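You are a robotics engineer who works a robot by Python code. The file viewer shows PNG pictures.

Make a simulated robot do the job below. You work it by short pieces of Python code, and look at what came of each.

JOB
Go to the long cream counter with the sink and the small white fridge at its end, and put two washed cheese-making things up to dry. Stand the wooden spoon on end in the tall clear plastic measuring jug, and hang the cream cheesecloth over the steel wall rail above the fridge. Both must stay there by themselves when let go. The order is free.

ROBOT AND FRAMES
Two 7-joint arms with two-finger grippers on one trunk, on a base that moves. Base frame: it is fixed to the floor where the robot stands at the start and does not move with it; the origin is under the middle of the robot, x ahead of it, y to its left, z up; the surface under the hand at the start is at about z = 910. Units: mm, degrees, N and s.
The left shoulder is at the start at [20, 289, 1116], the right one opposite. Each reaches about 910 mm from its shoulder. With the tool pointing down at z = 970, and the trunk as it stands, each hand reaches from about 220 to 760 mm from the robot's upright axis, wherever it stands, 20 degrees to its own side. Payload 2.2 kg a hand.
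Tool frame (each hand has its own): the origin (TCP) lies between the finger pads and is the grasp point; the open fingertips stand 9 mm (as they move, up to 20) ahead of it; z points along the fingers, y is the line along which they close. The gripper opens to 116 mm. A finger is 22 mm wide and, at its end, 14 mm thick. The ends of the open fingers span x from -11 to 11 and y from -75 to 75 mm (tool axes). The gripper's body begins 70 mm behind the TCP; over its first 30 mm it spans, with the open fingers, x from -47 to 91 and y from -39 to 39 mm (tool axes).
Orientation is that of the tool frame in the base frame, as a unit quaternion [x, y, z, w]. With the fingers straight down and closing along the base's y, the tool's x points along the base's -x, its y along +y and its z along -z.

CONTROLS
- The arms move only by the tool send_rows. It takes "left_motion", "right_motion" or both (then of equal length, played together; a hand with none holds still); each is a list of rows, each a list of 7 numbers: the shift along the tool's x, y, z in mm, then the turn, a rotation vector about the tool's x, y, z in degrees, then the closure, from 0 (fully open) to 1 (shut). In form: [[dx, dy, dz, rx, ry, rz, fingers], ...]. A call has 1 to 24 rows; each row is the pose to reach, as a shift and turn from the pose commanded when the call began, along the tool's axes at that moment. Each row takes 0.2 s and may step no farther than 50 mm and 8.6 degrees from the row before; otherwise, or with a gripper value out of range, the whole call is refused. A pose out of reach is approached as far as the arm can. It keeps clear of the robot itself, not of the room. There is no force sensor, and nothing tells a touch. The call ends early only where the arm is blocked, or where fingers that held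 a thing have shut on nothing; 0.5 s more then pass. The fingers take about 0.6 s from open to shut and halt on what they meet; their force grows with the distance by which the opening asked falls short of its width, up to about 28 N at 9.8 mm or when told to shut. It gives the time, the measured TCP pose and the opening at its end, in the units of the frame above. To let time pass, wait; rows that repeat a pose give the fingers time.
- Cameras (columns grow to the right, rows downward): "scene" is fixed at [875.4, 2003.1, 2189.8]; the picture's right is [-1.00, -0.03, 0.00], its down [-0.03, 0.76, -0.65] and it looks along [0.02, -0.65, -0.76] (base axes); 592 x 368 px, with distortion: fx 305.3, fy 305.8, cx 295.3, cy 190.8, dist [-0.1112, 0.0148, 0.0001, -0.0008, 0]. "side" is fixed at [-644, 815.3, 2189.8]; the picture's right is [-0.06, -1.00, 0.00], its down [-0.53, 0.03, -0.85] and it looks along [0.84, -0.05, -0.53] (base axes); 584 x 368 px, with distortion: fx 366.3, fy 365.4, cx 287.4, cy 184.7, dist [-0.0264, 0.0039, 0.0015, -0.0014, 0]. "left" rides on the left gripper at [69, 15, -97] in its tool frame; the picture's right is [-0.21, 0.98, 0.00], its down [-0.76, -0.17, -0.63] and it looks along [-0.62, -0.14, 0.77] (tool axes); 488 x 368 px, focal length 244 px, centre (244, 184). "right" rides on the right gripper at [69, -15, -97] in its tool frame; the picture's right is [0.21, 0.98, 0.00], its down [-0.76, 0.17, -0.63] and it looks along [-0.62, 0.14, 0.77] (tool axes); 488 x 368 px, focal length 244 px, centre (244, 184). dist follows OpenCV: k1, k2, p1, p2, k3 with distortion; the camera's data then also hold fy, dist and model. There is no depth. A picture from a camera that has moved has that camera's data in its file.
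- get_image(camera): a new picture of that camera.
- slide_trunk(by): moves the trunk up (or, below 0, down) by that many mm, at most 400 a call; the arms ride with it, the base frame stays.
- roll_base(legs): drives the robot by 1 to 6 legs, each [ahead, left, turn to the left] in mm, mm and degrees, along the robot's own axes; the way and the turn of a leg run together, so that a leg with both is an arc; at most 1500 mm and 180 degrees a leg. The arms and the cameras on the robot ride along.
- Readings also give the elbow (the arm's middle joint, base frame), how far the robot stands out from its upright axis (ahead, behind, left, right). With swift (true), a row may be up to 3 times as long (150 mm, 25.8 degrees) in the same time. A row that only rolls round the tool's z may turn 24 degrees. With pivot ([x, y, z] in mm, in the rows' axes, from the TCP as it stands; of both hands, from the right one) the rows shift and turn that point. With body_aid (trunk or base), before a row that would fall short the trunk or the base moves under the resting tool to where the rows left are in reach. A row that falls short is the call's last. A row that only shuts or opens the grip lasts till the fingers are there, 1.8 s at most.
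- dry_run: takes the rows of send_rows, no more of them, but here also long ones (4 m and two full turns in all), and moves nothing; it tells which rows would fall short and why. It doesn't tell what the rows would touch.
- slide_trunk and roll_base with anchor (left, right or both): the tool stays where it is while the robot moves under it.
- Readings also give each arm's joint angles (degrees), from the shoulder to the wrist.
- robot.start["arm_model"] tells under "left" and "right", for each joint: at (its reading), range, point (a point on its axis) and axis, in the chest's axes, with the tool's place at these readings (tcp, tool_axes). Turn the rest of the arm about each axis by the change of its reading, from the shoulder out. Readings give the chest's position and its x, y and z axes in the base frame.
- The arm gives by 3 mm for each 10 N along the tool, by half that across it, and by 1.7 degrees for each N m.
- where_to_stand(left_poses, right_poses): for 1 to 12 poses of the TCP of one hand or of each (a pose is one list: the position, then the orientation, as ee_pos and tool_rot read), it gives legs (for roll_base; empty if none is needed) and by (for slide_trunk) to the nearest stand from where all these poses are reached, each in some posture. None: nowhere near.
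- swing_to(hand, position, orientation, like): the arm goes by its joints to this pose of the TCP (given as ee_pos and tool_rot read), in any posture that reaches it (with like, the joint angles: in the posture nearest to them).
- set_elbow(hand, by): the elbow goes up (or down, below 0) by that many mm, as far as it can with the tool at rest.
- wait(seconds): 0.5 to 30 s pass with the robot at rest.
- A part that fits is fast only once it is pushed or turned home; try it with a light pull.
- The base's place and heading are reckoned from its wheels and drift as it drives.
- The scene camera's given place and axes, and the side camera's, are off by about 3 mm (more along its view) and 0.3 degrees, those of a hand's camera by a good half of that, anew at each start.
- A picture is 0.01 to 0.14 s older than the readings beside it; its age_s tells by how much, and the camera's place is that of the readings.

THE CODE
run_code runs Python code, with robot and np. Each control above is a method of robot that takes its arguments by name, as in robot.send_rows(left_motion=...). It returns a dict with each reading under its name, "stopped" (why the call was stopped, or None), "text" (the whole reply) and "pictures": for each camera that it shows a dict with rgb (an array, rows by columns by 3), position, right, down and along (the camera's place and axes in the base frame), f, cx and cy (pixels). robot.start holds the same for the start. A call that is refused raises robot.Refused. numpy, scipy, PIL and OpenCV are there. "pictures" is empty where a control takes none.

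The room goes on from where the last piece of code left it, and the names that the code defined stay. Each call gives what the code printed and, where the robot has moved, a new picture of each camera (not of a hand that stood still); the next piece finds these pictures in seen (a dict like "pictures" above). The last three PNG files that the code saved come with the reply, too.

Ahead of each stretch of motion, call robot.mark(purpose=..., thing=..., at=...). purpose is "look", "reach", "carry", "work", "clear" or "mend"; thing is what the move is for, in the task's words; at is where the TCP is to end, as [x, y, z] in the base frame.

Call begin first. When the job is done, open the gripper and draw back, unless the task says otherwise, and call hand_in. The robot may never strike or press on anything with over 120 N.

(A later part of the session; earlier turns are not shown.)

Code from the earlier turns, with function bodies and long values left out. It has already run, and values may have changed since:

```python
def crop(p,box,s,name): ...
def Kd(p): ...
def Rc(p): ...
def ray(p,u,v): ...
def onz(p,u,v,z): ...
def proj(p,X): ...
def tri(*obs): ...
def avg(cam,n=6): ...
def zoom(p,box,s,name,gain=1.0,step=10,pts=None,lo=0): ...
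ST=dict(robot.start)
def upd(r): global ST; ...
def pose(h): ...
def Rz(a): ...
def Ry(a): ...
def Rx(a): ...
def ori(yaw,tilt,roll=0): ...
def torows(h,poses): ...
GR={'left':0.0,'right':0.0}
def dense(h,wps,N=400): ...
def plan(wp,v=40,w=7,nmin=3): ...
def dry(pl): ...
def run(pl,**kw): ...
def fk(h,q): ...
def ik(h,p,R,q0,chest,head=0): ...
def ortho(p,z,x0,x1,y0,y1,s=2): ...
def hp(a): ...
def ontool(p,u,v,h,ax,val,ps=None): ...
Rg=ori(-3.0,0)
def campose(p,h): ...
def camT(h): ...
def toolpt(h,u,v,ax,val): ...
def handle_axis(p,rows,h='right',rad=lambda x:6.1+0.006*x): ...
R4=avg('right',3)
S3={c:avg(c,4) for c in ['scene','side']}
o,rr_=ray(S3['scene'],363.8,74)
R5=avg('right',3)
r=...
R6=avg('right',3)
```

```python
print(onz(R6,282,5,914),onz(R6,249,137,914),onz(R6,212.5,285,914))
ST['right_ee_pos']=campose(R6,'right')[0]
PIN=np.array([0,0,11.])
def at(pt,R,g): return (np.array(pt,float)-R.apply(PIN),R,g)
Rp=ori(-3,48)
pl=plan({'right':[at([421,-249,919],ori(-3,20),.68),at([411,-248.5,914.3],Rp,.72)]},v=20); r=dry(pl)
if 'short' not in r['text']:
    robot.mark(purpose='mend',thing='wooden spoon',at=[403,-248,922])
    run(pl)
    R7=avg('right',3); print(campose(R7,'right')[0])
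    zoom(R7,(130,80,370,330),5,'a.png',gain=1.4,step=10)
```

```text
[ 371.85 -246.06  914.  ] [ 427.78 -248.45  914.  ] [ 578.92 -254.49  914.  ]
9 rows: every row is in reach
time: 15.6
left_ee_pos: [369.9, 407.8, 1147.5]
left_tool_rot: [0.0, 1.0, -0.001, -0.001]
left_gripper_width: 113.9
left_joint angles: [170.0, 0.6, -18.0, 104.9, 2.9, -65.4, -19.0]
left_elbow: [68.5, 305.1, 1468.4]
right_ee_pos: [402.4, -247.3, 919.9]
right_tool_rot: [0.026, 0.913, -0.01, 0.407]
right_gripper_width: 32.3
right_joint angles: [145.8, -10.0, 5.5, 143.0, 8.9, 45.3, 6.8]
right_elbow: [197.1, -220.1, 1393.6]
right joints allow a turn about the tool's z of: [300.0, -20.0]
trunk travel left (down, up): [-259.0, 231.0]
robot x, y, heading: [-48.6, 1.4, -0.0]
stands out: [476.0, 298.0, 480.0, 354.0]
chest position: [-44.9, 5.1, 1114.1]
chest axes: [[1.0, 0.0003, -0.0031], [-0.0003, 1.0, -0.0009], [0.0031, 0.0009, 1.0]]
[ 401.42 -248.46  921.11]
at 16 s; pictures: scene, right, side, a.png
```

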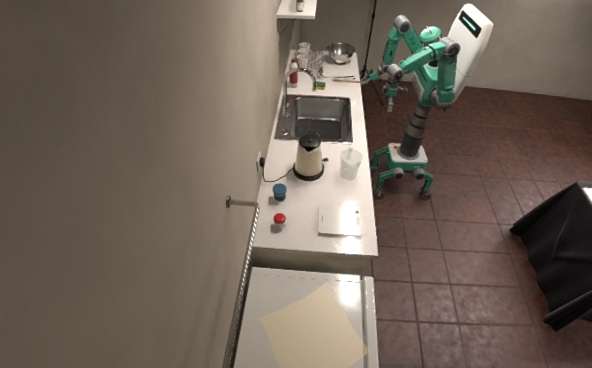

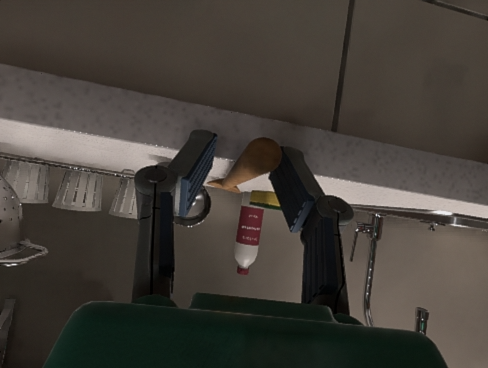

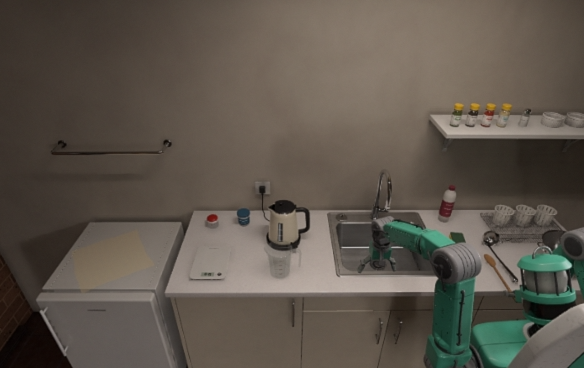

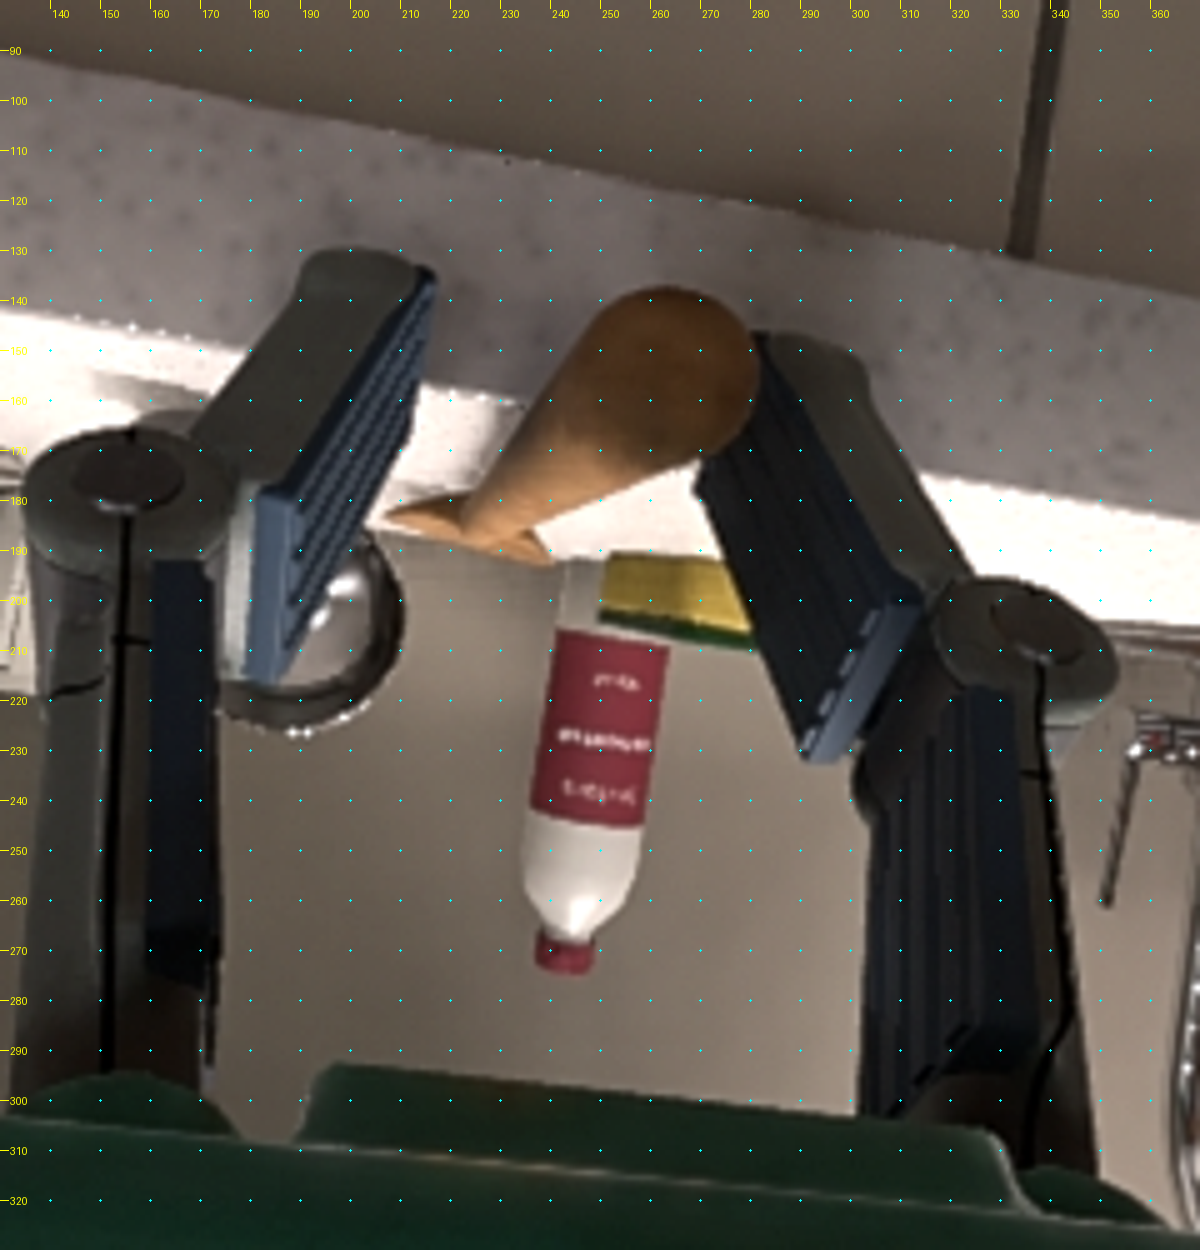

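```python
d=Rp.inv().apply([0,0.5,5.5]); d=[float(x) for x in d]
r=upd(robot.send_rows(right_motion=[[*d,0,0,0,0.78],[*d,0,0,0,0.84],[*d,0,0,0,0.9],[*d,0,0,0,1.0],[*d,0,0,0,1.0]])); GR['right']=1.0
print(r['text'])
R8=avg('right',3); print(campose(R8,'right')[0])
zoom(R8,(130,80,370,330),5,'a.png',gain=1.4,step=10)
```

```text
time: 17.1
left_ee_pos: [369.9, 407.8, 1147.4]
left_tool_rot: [0.0, 1.0, -0.001, -0.001]
left_gripper_width: 113.9
left_joint angles: [169.9, 0.6, -18.0, 104.9, 2.9, -65.4, -19.0]
left_elbow: [68.5, 305.1, 1468.4]
right_ee_pos: [404.4, -247.7, 926.2]
right_tool_rot: [0.026, 0.914, -0.012, 0.405]
right_gripper_width: 11.2
right_joint angles: [147.2, -10.2, 5.7, 143.1, 9.1, 43.9, 6.6]
right_elbow: [192.4, -218.7, 1396.1]
right joints allow a turn about the tool's z of: [300.0, -20.0]
trunk travel left (down, up): [-259.0, 231.0]
robot x, y, heading: [-48.6, 1.4, -0.0]
stands out: [476.0, 298.0, 480.0, 354.0]
chest position: [-45.0, 5.2, 1114.1]
chest axes: [[1.0, 0.0002, -0.003], [-0.0003, 1.0, -0.001], [0.003, 0.001, 1.0]]
[ 402.87 -247.9   925.84]
at 17 s; pictures: scene, right, side, a.png
```

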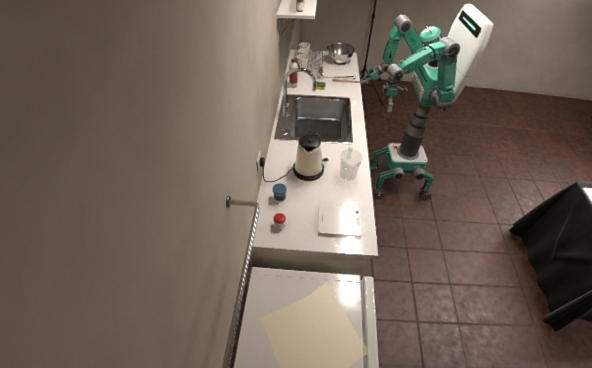

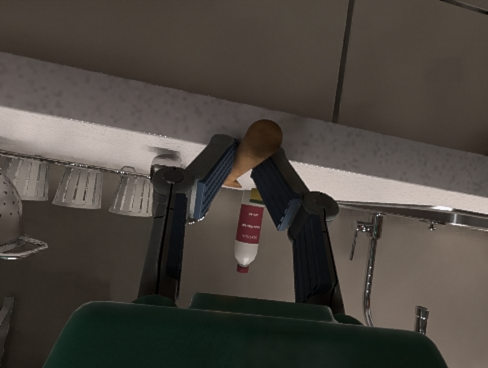

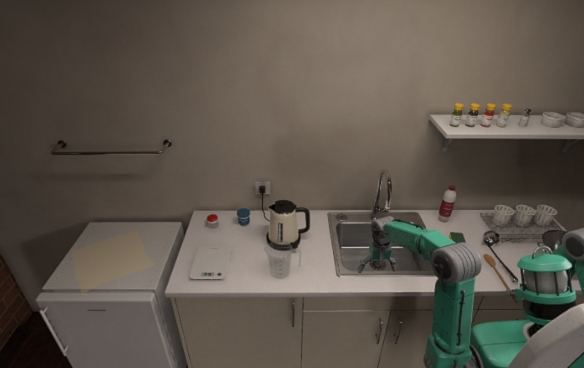

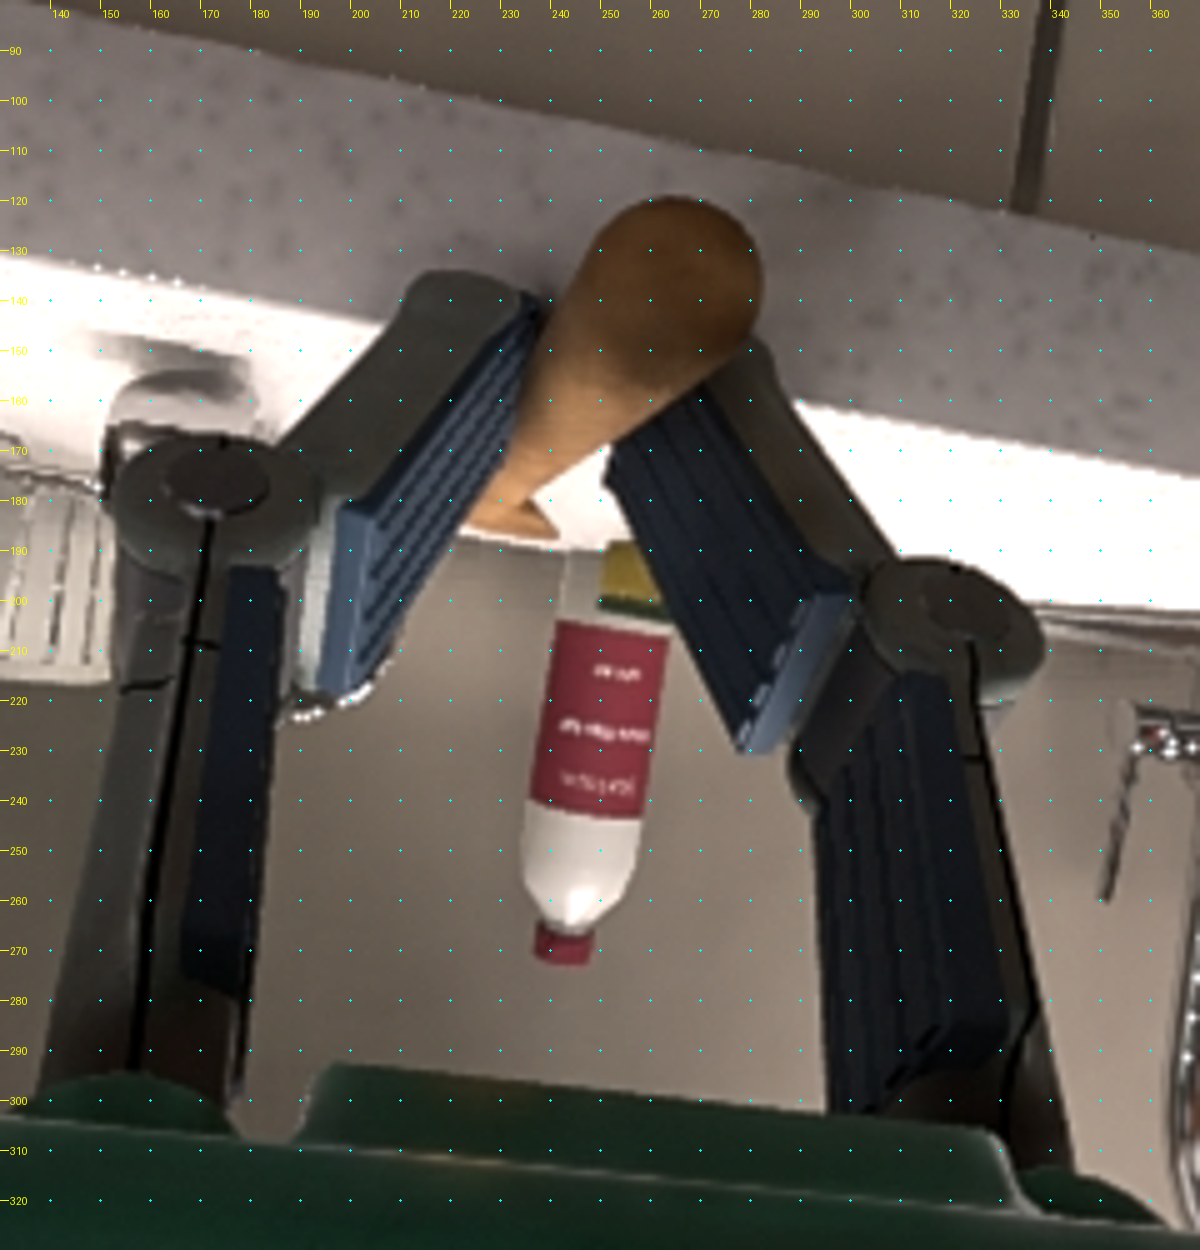

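```python
PIN=np.array([0,0,13.])
tip0=np.array([665,-260,918.])
wp=[]
for th,lift,dy in ((16,8,2),(32,22,10),(48,45,30)):
    wp.append(at(tip0+Rz(-3).apply([-253*np.cos(np.radians(th)),dy,253*np.sin(np.radians(th))+lift]),ori(-3,48-th),1))
pl=plan({'right':wp},v=28,w=6); r=dry(pl)
if 'short' not in r['text']:
    robot.mark(purpose='carry',thing='wooden spoon',at=[580,780,1175])
    run(pl)
    R9=avg('right',3); print(campose(R9,'right')[0])
    zoom(R9,(0,0,488,368),3,'a.png',gain=1.4,step=20)
    S3={c:avg(c,3) for c in ['scene','side']}
    zoom(S3['scene'],(300,20,390,100),12,'b.png')
```

```text
12 rows: every row is in reach
time: 20.0
left_ee_pos: [369.8, 407.6, 1147.5]
left_tool_rot: [0.0, 1.0, -0.001, -0.001]
left_gripper_width: 113.9
left_joint angles: [170.0, 0.5, -18.0, 105.0, 2.9, -65.3, -19.0]
left_elbow: [63.5, 307.7, 1468.5]
right_ee_pos: [494.0, -221.7, 1163.4]
right_tool_rot: [0.023, 1.0, 0.0, 0.004]
right_gripper_width: 11.2
right_joint angles: [154.5, -6.6, 1.6, 78.8, 5.4, -74.9, 5.6]
right_elbow: [156.2, -242.3, 1426.9]
right joints allow a turn about the tool's z of: [70.0, -220.0]
trunk travel left (down, up): [-259.0, 231.0]
robot x, y, heading: [-48.6, 1.4, -0.0]
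stands out: [590.0, 298.0, 480.0, 351.0]
chest position: [-44.5, 5.0, 1114.1]
chest axes: [[1.0, 0.0002, -0.0035], [-0.0002, 1.0, -0.0008], [0.0035, 0.0008, 1.0]]
[ 493.29 -222.41 1162.56]
at 20 s; pictures: scene, right, side, a.png, b.png
```

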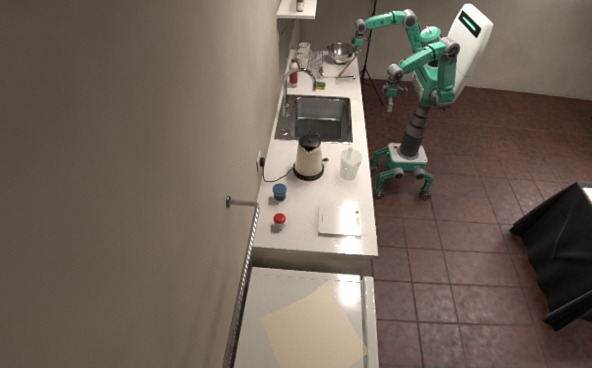

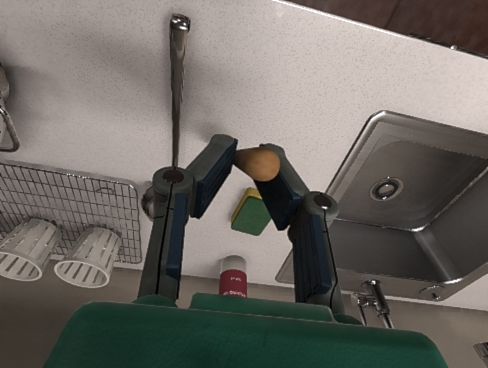

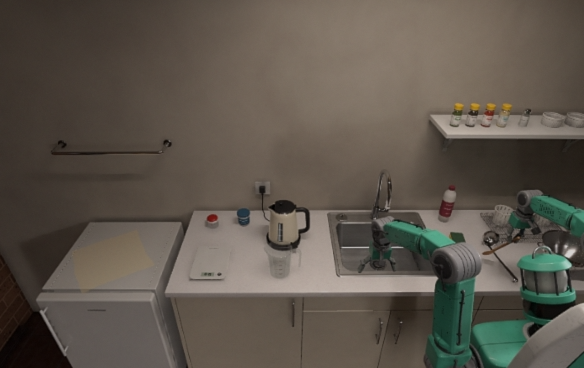

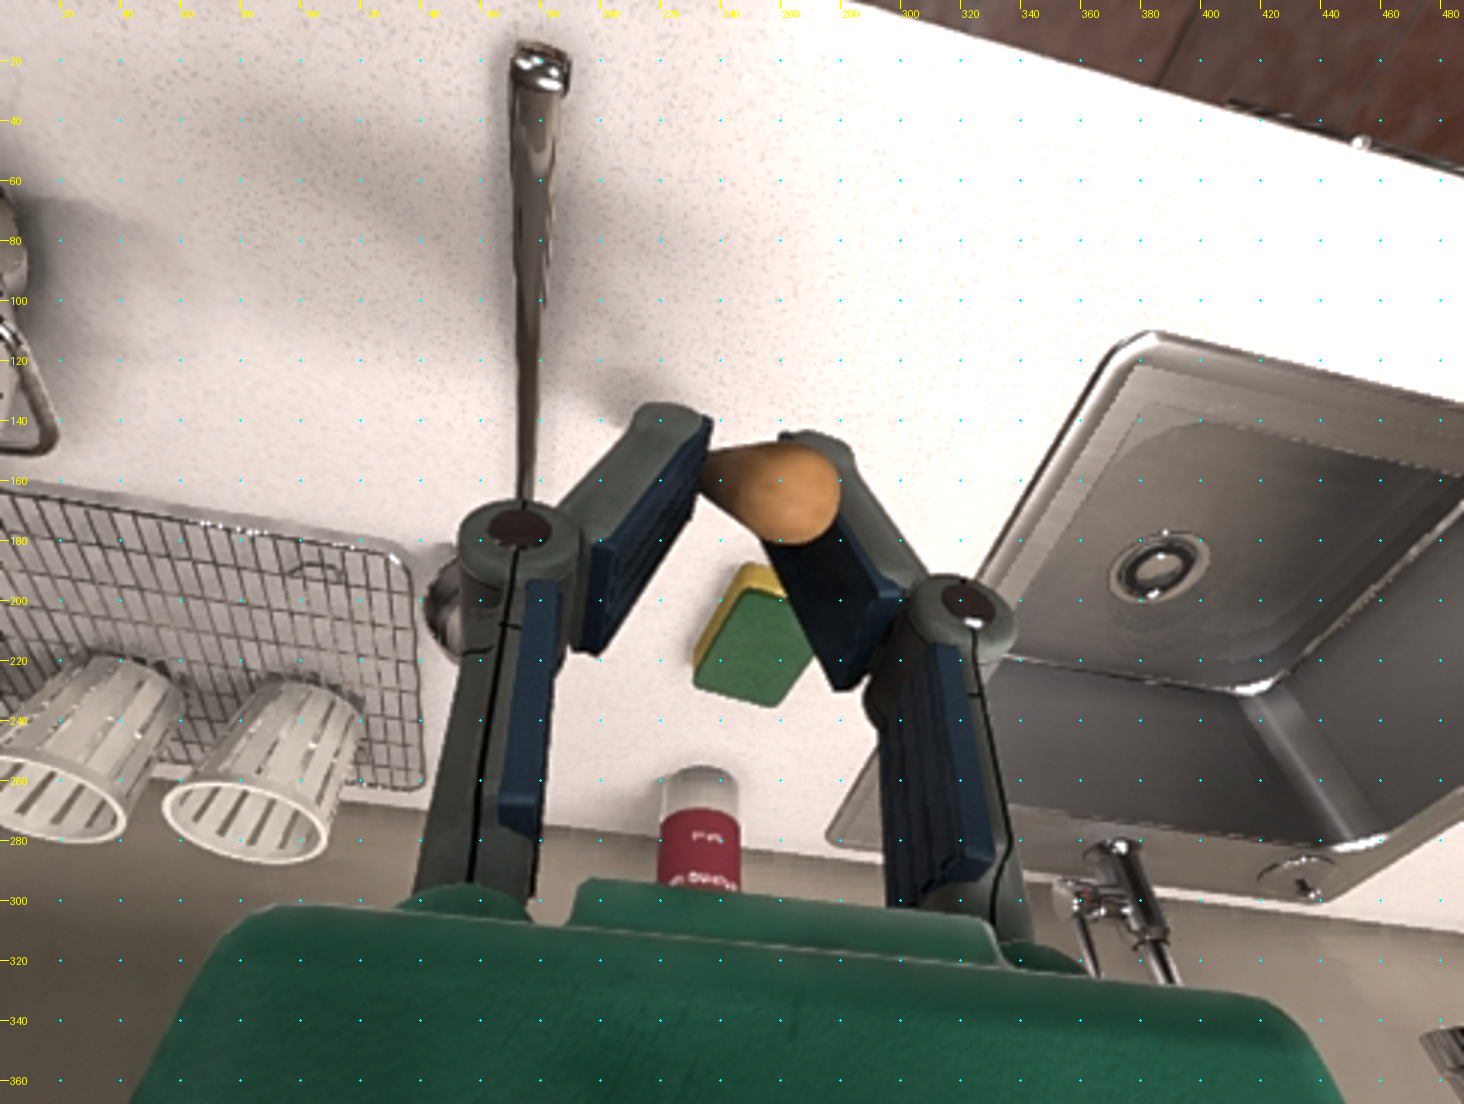

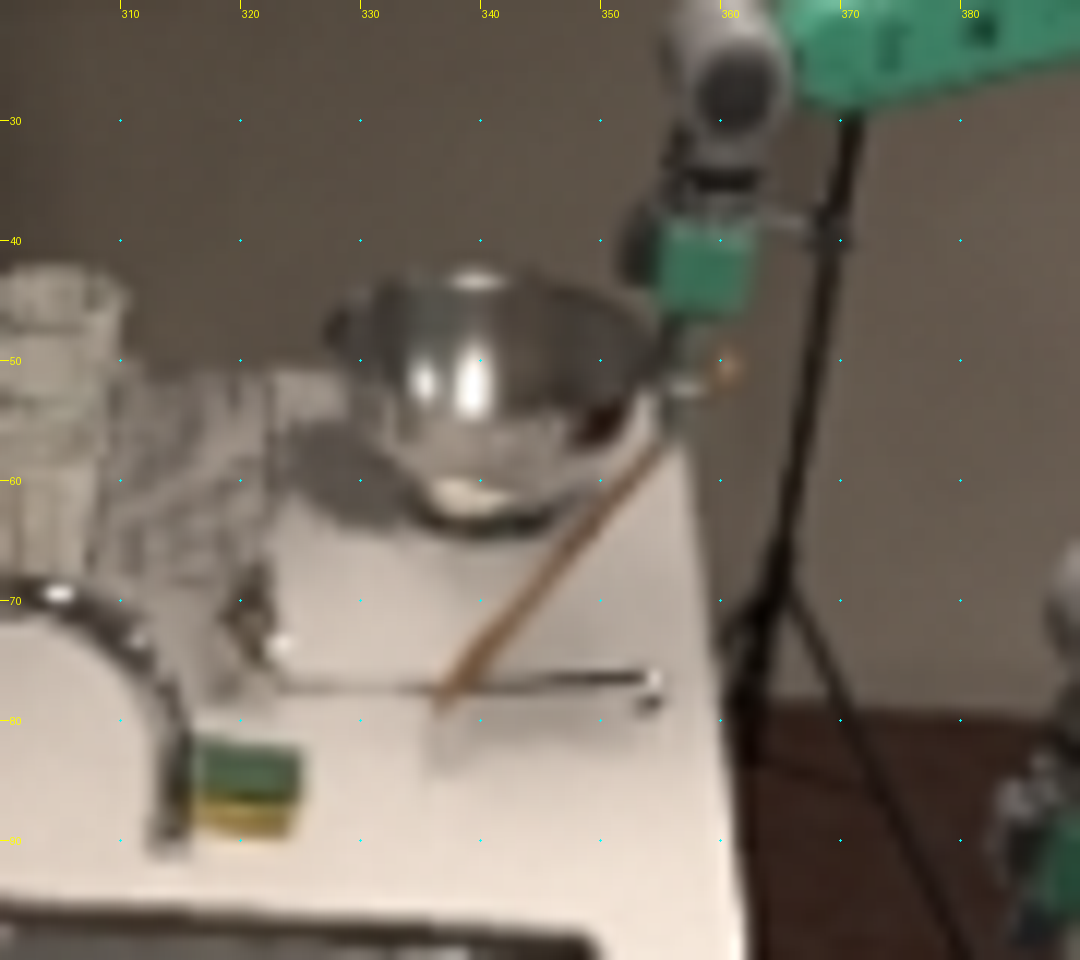

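```python
r=upd(robot.slide_trunk(by=225)); print(r['text'])
if r['right_gripper_width']>8 and not r['stopped']:
    r=upd(robot.roll_base(legs=[[25,1035,-3.3]])); print(r['text'])
    R10=avg('right',4); L10=avg('left',4)
    S4={c:avg(c,5) for c in ['scene','side']}
    zoom(R10,(0,0,488,368),3,'a.png',gain=1.3,step=20)
    zoom(S4['scene'],(300,70,420,200),8,'b.png')
    zoom(S4['side'],(230,150,340,300),7,'c.png',gain=1.5)
```

```text
time: 23.3
left_ee_pos: [370.5, 409.1, 1370.7]
left_tool_rot: [0.0, 1.0, -0.001, -0.002]
left_gripper_width: 113.9
left_joint angles: [170.1, 0.6, -18.0, 105.2, 2.8, -65.2, -19.0]
left_elbow: [64.8, 308.8, 1693.4]
right_ee_pos: [494.9, -220.8, 1387.8]
right_tool_rot: [0.023, 1.0, -0.001, 0.004]
right_gripper_width: 11.2
right_joint angles: [154.5, -6.9, 1.3, 79.0, 5.8, -74.8, 5.4]
right_elbow: [157.0, -242.4, 1655.7]
trunk travel left (down, up): [-484.0, 6.0]
robot x, y, heading: [-48.6, 1.4, -0.0]
stands out: [590.0, 298.0, 481.0, 351.0]
chest position: [-42.7, 5.4, 1339.9]
chest axes: [[1.0, 0.0002, -0.0037], [-0.0002, 1.0, -0.001], [0.0037, 0.001, 1.0]]
time: 28.8
left_ee_pos: [402.8, 1420.5, 1372.6]
left_tool_rot: [0.001, 1.0, 0.0, -0.001]
left_gripper_width: 113.9
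left_joint angles: [170.2, 0.3, -17.8, 105.1, 3.0, -65.4, -18.8]
left_elbow: [95.4, 1317.9, 1694.1]
right_ee_pos: [524.9, 790.9, 1389.3]
right_tool_rot: [0.024, 1.0, 0.001, 0.004]
right_gripper_width: 11.2
right_joint angles: [154.7, -6.6, 1.2, 79.3, 5.7, -74.6, 5.2]
right_elbow: [184.7, 770.3, 1656.3]
trunk travel left (down, up): [-484.0, 6.0]
robot x, y, heading: [-17.2, 1022.5, 0.2]
stands out: [589.0, 298.0, 477.0, 351.0]
chest position: [-12.1, 1018.4, 1339.3]
chest axes: [[1.0, -0.0009, -0.0034], [0.0009, 1.0, -0.0004], [0.0034, 0.0004, 1.0]]
at 29 s; pictures: scene, right, left, side, a.png, b.png, c.png
```

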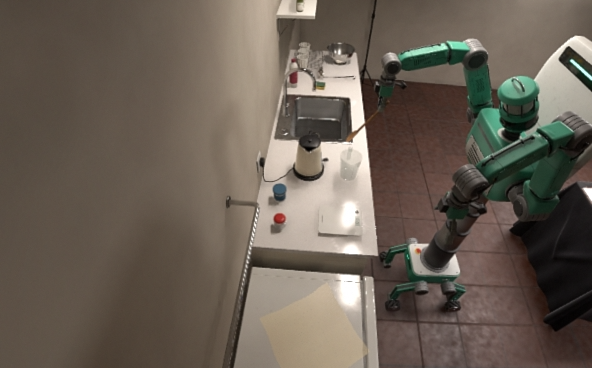

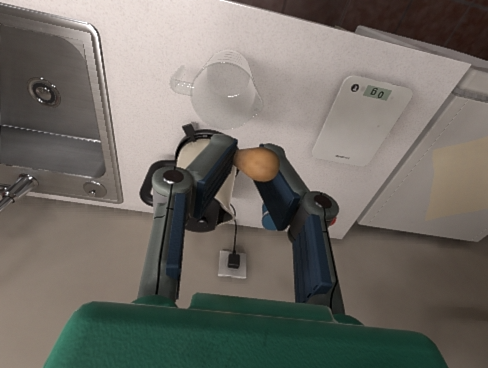

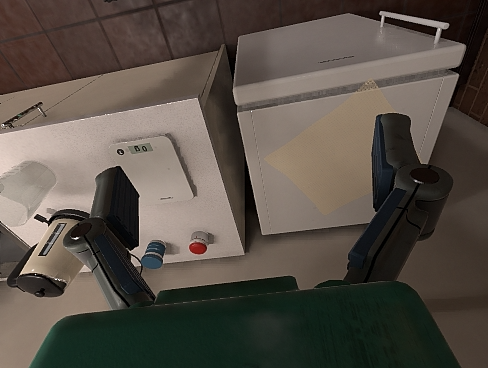

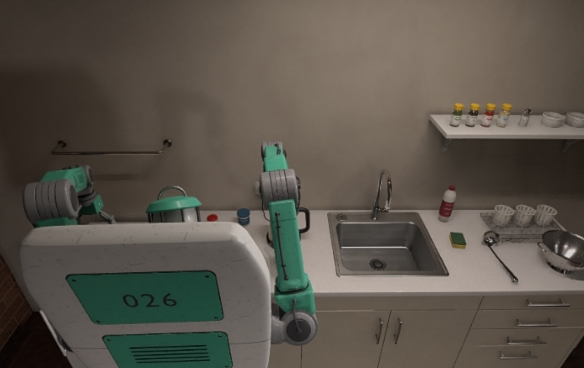

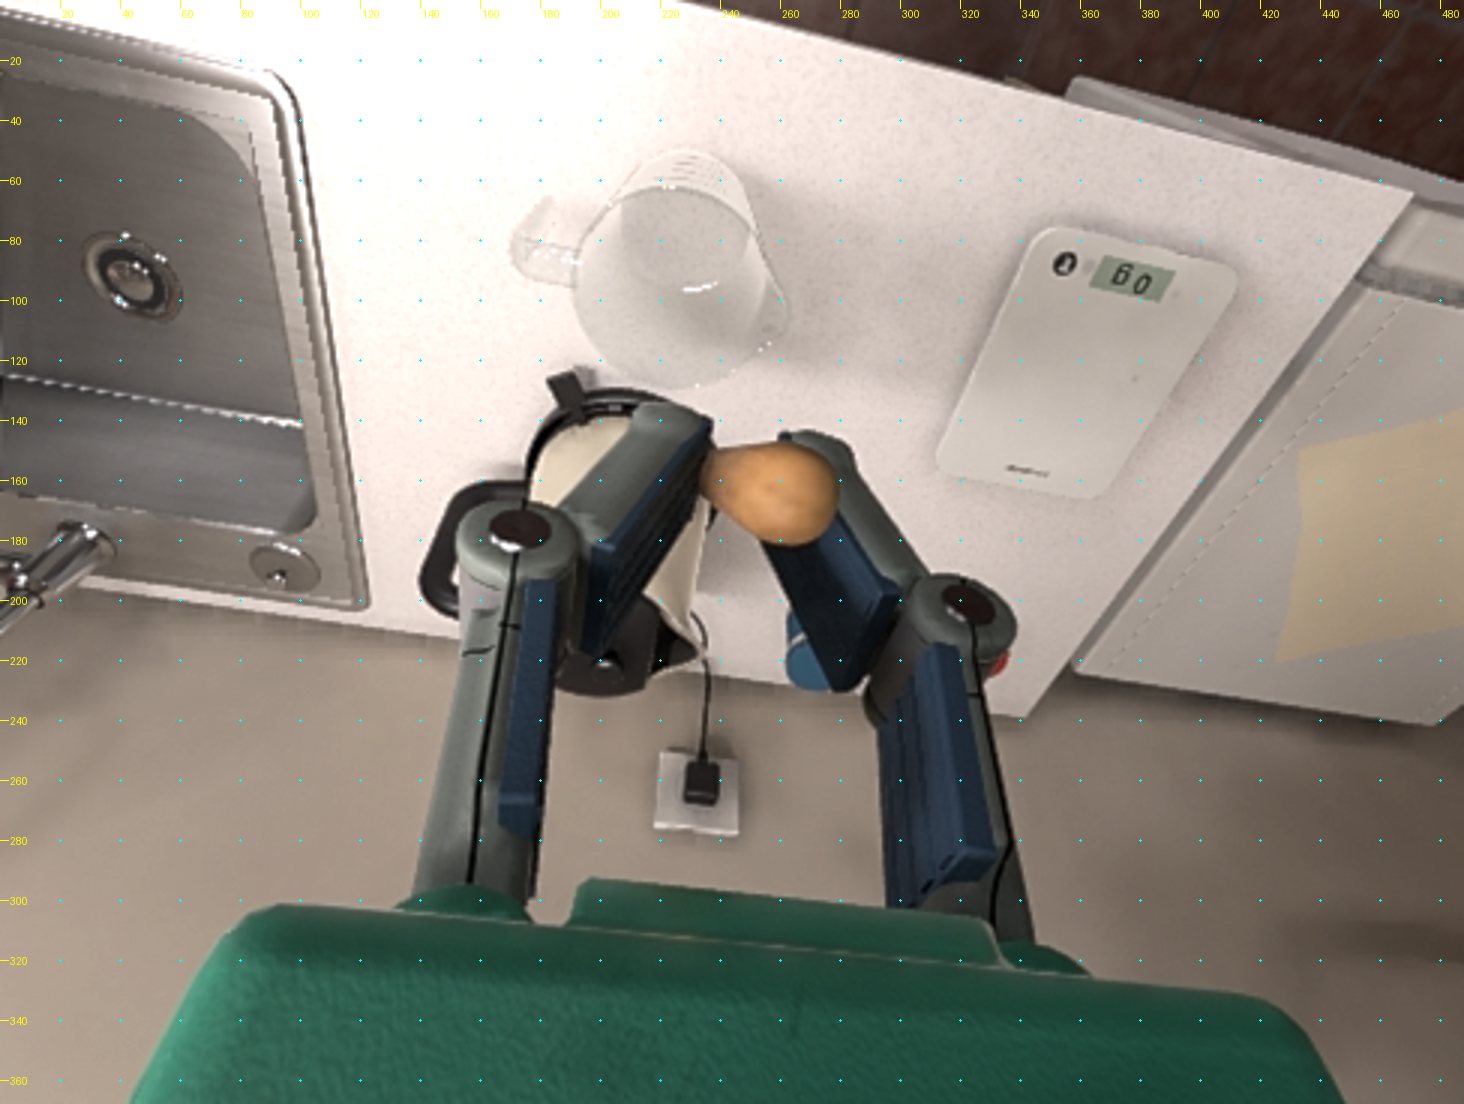

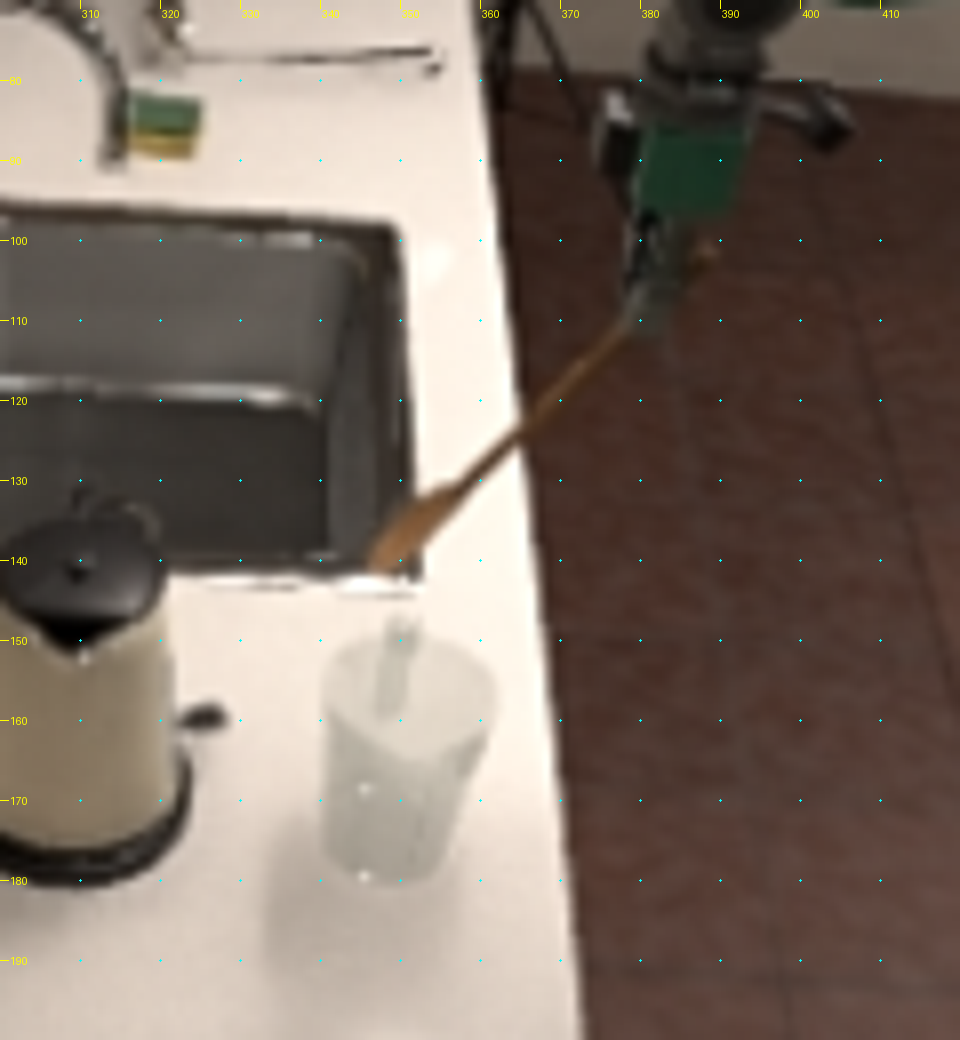

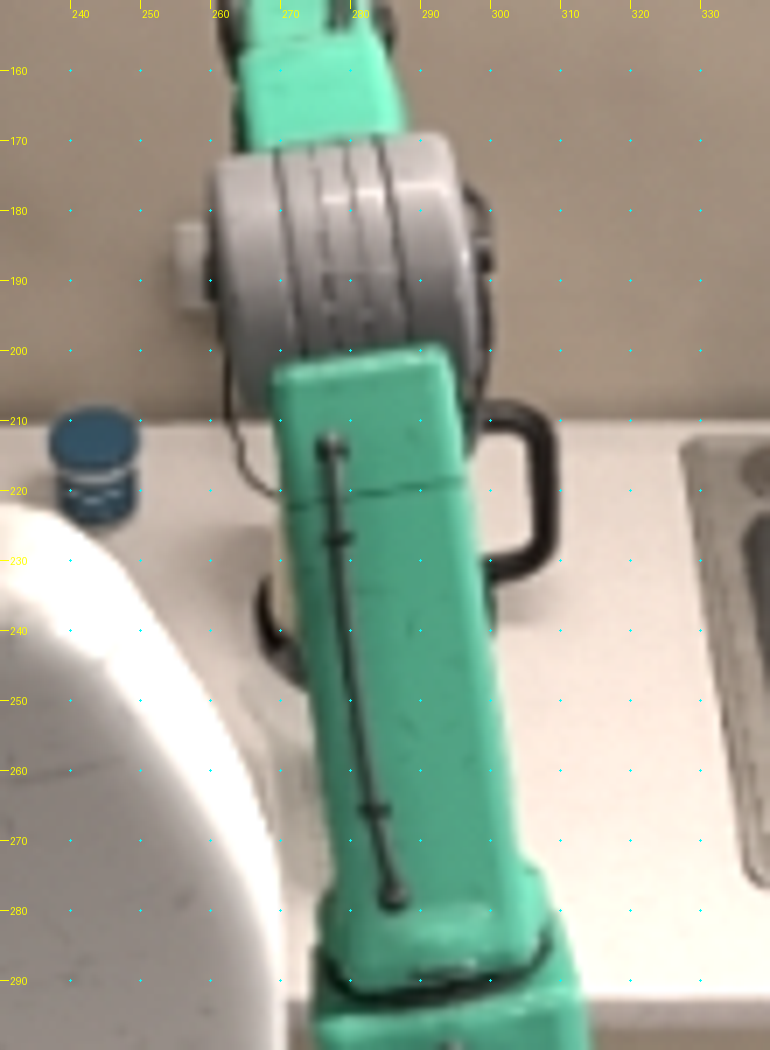

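```python
print('counter corner',onz(R10,471,64.5,910),'true 509,1296; back',onz(R10,341.5,239,910),'true 1124,1260; edge',onz(R10,226,0,910))
print('sink corner',onz(R10,98,25,912),'true ~560,508')
def circ(P_):
    P_=np.array(P_)[:,:2]; A=np.c_[2*P_,np.ones(len(P_))]; s=np.linalg.lstsq(A,(P_**2).sum(1),rcond=None)[0]; return s[:2],np.sqrt(s[2]+s[:2]@s[:2])
rim=[(223,62),(203,68),(191,95),(198,116),(222,130),(244,123.5),(243,68)]
for z in (1045,1055,1065,1075): print(z,circ([onz(R10,*a,z) for a in rim]))
print('bottom',circ([onz(R10,*a,911) for a in [(229,50),(207,72),(230,96),(250,73),(243,56)]]))
ps=campose(R10,'right'); print(ps[0])
sc4=S4['scene']
for nm,uv in (('pinch',(380.5,108.8)),('tip',(346.5,142)),('end',(389.3,100.6))):
    o,r_=ray(sc4,*uv); print(nm,[ (o+r_*(y-o[1])/r_[1]).round(1) for y in (780,790,800,810)])
print('end tool',toolpt('right',262.5,164.5,1,0))
```

```text
counter corner [ 508.35 1286.34  910.  ] true 509,1296; back [1125.   1262.03  910.  ] true 1124,1260; edge [485.47 749.8  910.  ]
sink corner [566.43 505.84 912.  ] true ~560,508
1045 (array([619.91, 771.02]), np.float64(61.06639534024058))
1055 (array([616.1 , 771.19]), np.float64(59.67059201817862))
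1065 (array([612.29, 771.37]), np.float64(58.27478869611768))
1075 (array([608.48, 771.55]), np.float64(56.878985374056846))
bottom (array([615.05, 771.35]), np.float64(47.95282630815951))
[ 523.52  790.65 1386.08]
pinch [array([ 514.4,  780. , 1364.8]), array([ 517.3,  790. , 1371.5]), array([ 520.3,  800. , 1378.3]), array([ 523.2,  810. , 1385. ])]
tip [array([ 650. ,  780. , 1155.1]), array([ 651.9,  790. , 1163.5]), array([ 653.7,  800. , 1172. ]), array([ 655.5,  810. , 1180.5])]
end [array([ 482.5,  780. , 1411.2]), array([ 485.7,  790. , 1417.6]), array([ 489. ,  800. , 1423.9]), array([ 492.2,  810. , 1430.3])]
end tool [ 27.86  -0.   -34.11]
at 29 s; pictures: none, as the robot has not moved
```

```python
ST['right_ee_pos']=(ps[0]+np.array(ST['right_ee_pos']))/2
TIP=PIN+252*np.array([-np.sin(np.radians(31.8)),0,np.cos(np.radians(31.8))])
def tipat(pt,R,g): return (np.array(pt,float)-R.apply(TIP),R,g)
Rj=ori(-3,-14.5)
pl=plan({'right':[tipat([630,772,1075],ori(-3,-12),1),tipat([620,771,990],Rj,1),tipat([611,771.3,918],Rj,1)]},v=24,w=4); r=dry(pl)
print(np.array([p+R.apply(TIP) for p,R,g in pl['right']]))
if 'short' not in r['text']:
    robot.mark(purpose='carry',thing='wooden spoon',at=[float(x) for x in pl['right'][-1][0]])
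    run(pl)
    R11=avg('right',3); print(campose(R11,'right')[0])
    zoom(R11,(0,0,488,368),3,'a.png',gain=1.2,step=20)
    s5=avg('scene',4)
    zoom(s5,(320,100,410,195),11,'b.png',gain=1.5,lo=70)
```

```text
12 rows: every row is in reach
[[ 656.89  782.58 1151.91]
 [ 652.62  778.43 1132.18]
 [ 644.65  774.21 1105.95]
 [ 632.44  772.09 1079.27]
 [ 627.71  771.5  1055.16]
 [ 625.09  771.13 1031.69]
 [ 622.36  770.96 1008.25]
 [ 619.94  771.    984.99]
 [ 618.44  771.01  962.49]
 [ 615.27  771.09  940.15]
 [ 612.5   771.21  925.37]
 [ 611.    771.3   918.  ]]
time: 32.2
left_ee_pos: [401.8, 1423.4, 1371.1]
left_tool_rot: [0.001, 1.0, -0.001, -0.001]
left_gripper_width: 113.9
left_joint angles: [170.3, 0.5, -17.9, 105.2, 2.9, -65.3, -19.0]
left_elbow: [91.1, 1317.7, 1692.7]
right_ee_pos: [542.3, 776.5, 1173.0]
right_tool_rot: [0.027, 0.992, 0.001, -0.125]
right_gripper_width: 11.2
right_joint angles: [130.5, -5.1, 0.4, 77.0, 4.8, -67.6, 4.5]
right_elbow: [297.8, 762.6, 1555.0]
right joints allow a turn about the tool's z of: [90.0, -210.0]
trunk travel left (down, up): [-484.0, 6.0]
robot x, y, heading: [-17.2, 1022.8, 0.2]
stands out: [658.0, 297.0, 479.0, 350.0]
chest position: [-11.7, 1020.3, 1339.0]
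chest axes: [[1.0, -0.001, -0.0041], [0.001, 1.0, -0.0008], [0.0041, 0.0007, 1.0]]
[ 539.91  775.75 1171.85]
at 32 s; pictures: scene, right, side, a.png, b.png
```

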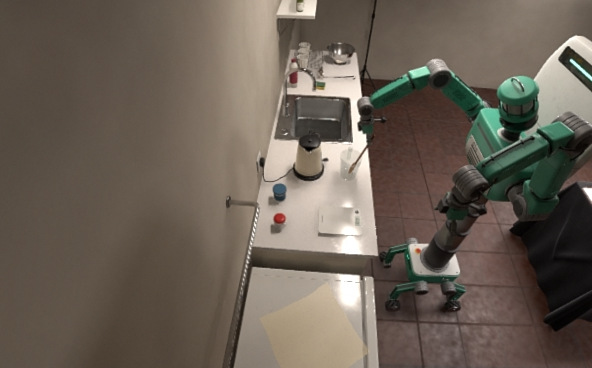

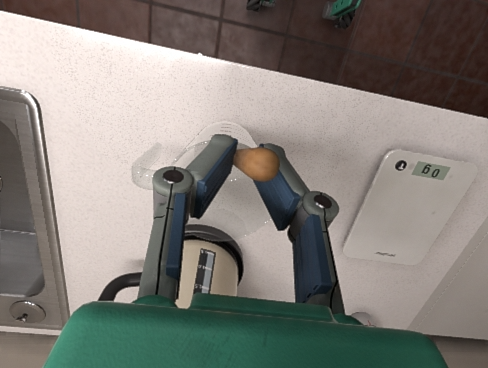

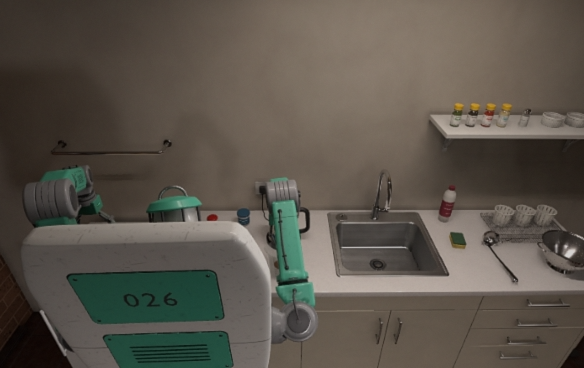

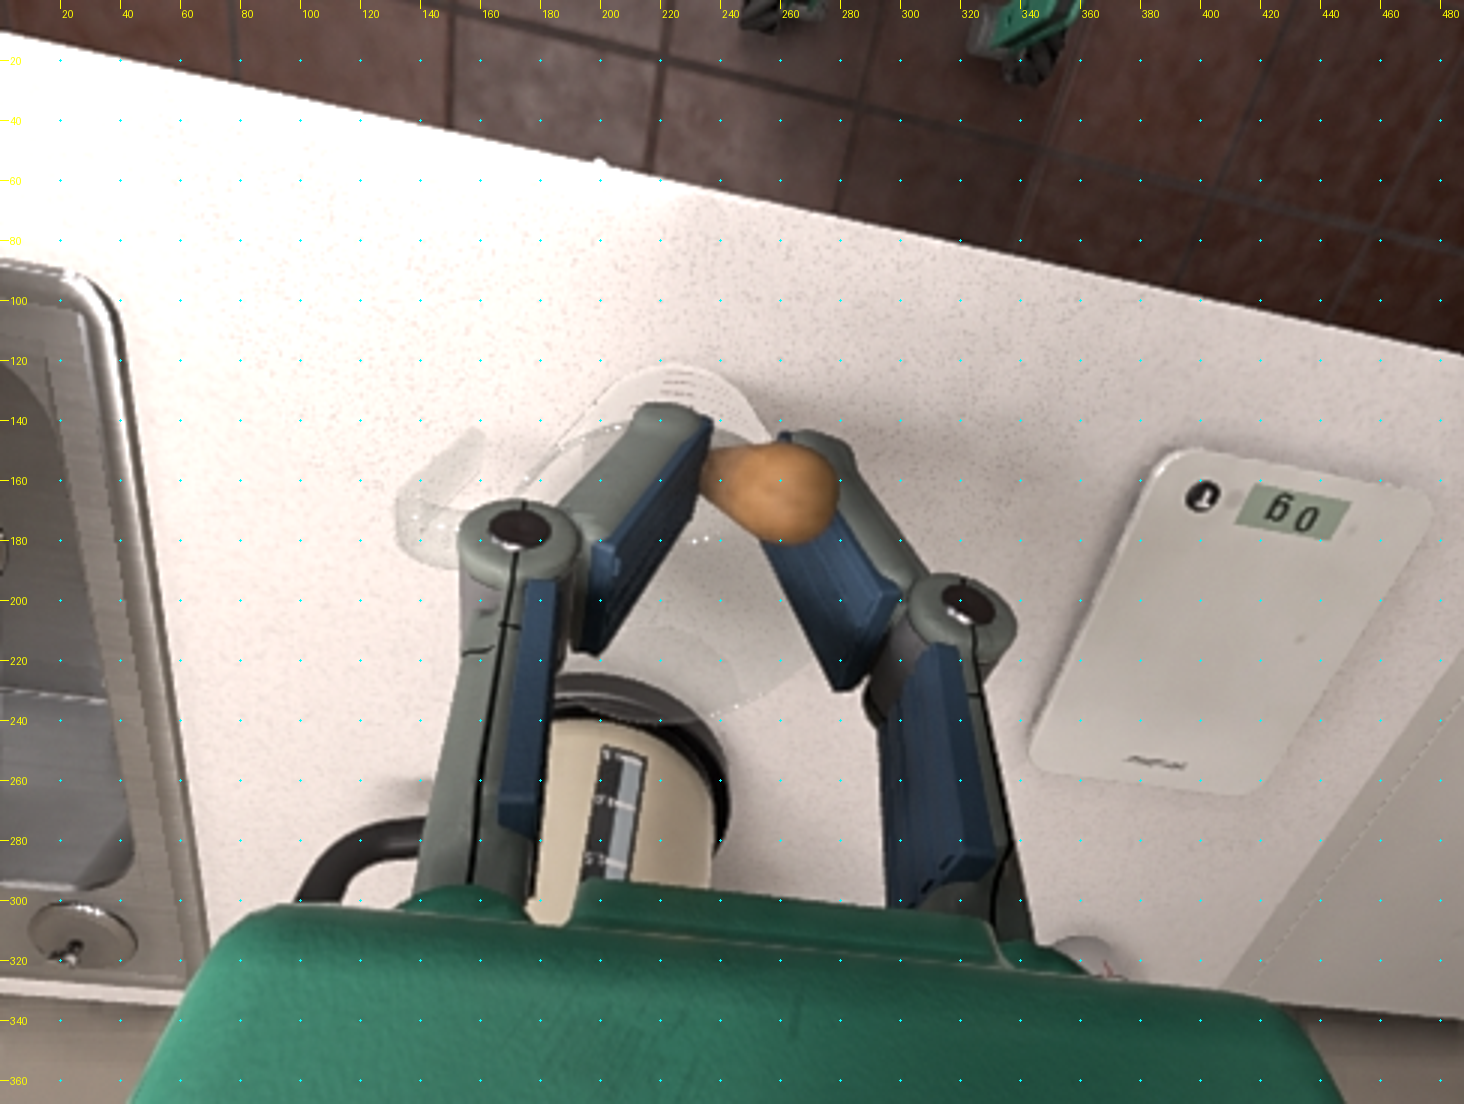

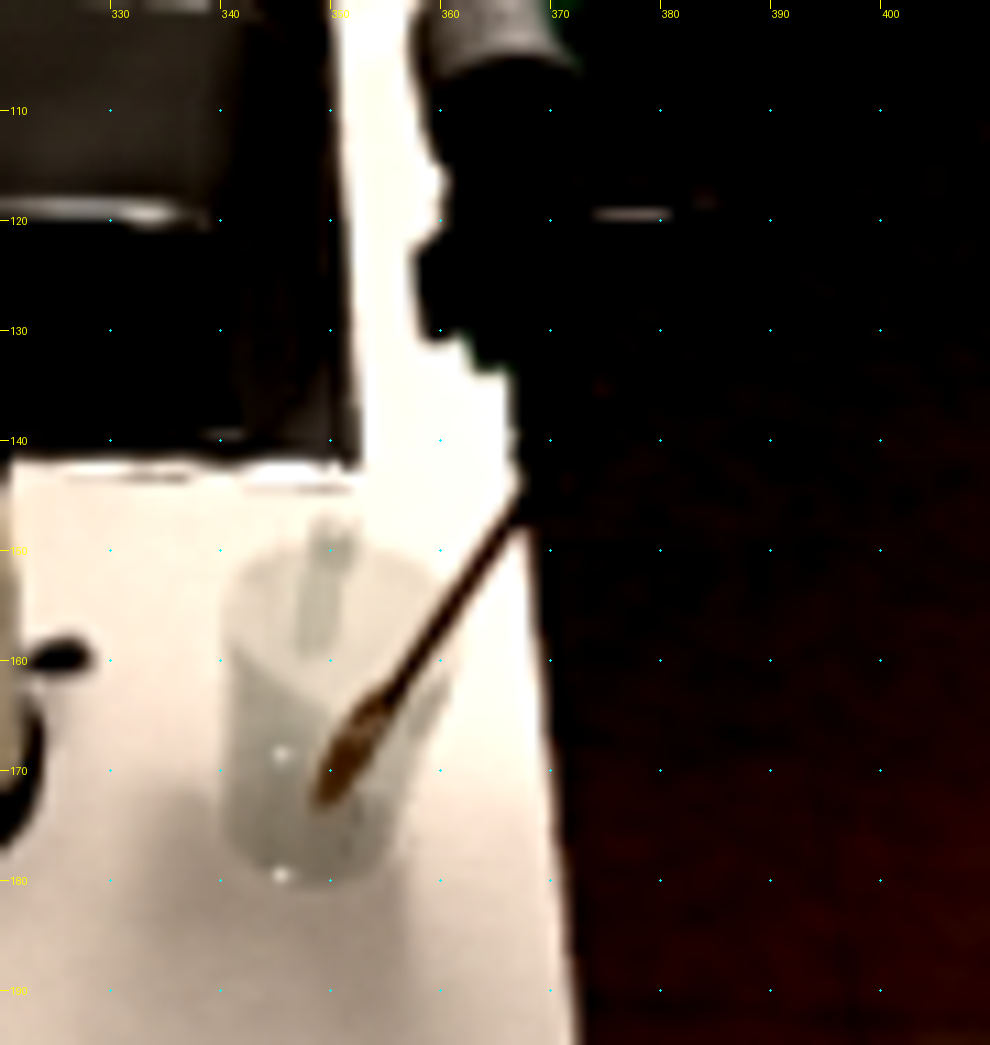

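```python
robot.mark(purpose='clear',thing='wooden spoon',at=[540,776,1270])
d=[float(x) for x in Rj.inv().apply([-2,0,-3.5])]
r=upd(robot.send_rows(right_motion=[[*d,0,0,0,1],[*d,0,0,0,0.86],[*d,0,0,0,0.8],[*d,0,0,0,0.6],[*d,0,0,0,0.45]])); GR['right']=0.45
print(r['text'])
R12=avg('right',3)
zoom(R12,(100,60,400,300),4,'a.png',gain=1.1,step=20)
s5=avg('scene',4)
zoom(s5,(320,100,410,195),11,'b.png',gain=1.1)
L10=avg('left',4)
zoom(L10,(220,0,488,250),5,'c.png',gain=1.5,step=20)
```

```text
time: 34.1
left_ee_pos: [401.7, 1423.5, 1371.1]
left_tool_rot: [0.001, 1.0, -0.001, -0.001]
left_gripper_width: 113.9
left_joint angles: [170.2, 0.5, -17.9, 105.2, 2.9, -65.3, -19.0]
left_elbow: [95.9, 1320.6, 1697.4]
right_ee_pos: [538.6, 776.8, 1169.5]
right_tool_rot: [0.026, 0.991, 0.003, -0.128]
right_gripper_width: 62.1
right_joint angles: [130.4, -4.9, 0.5, 77.5, 4.9, -67.2, 4.3]
right_elbow: [298.5, 760.1, 1552.0]
right joints allow a turn about the tool's z of: [90.0, -210.0]
trunk travel left (down, up): [-484.0, 6.0]
robot x, y, heading: [-17.2, 1022.8, 0.2]
stands out: [656.0, 297.0, 479.0, 350.0]
chest position: [-11.8, 1020.4, 1339.0]
chest axes: [[1.0, -0.001, -0.004], [0.001, 1.0, -0.0008], [0.004, 0.0008, 1.0]]
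at 34 s; pictures: scene, right, side, a.png, b.png, c.png
```

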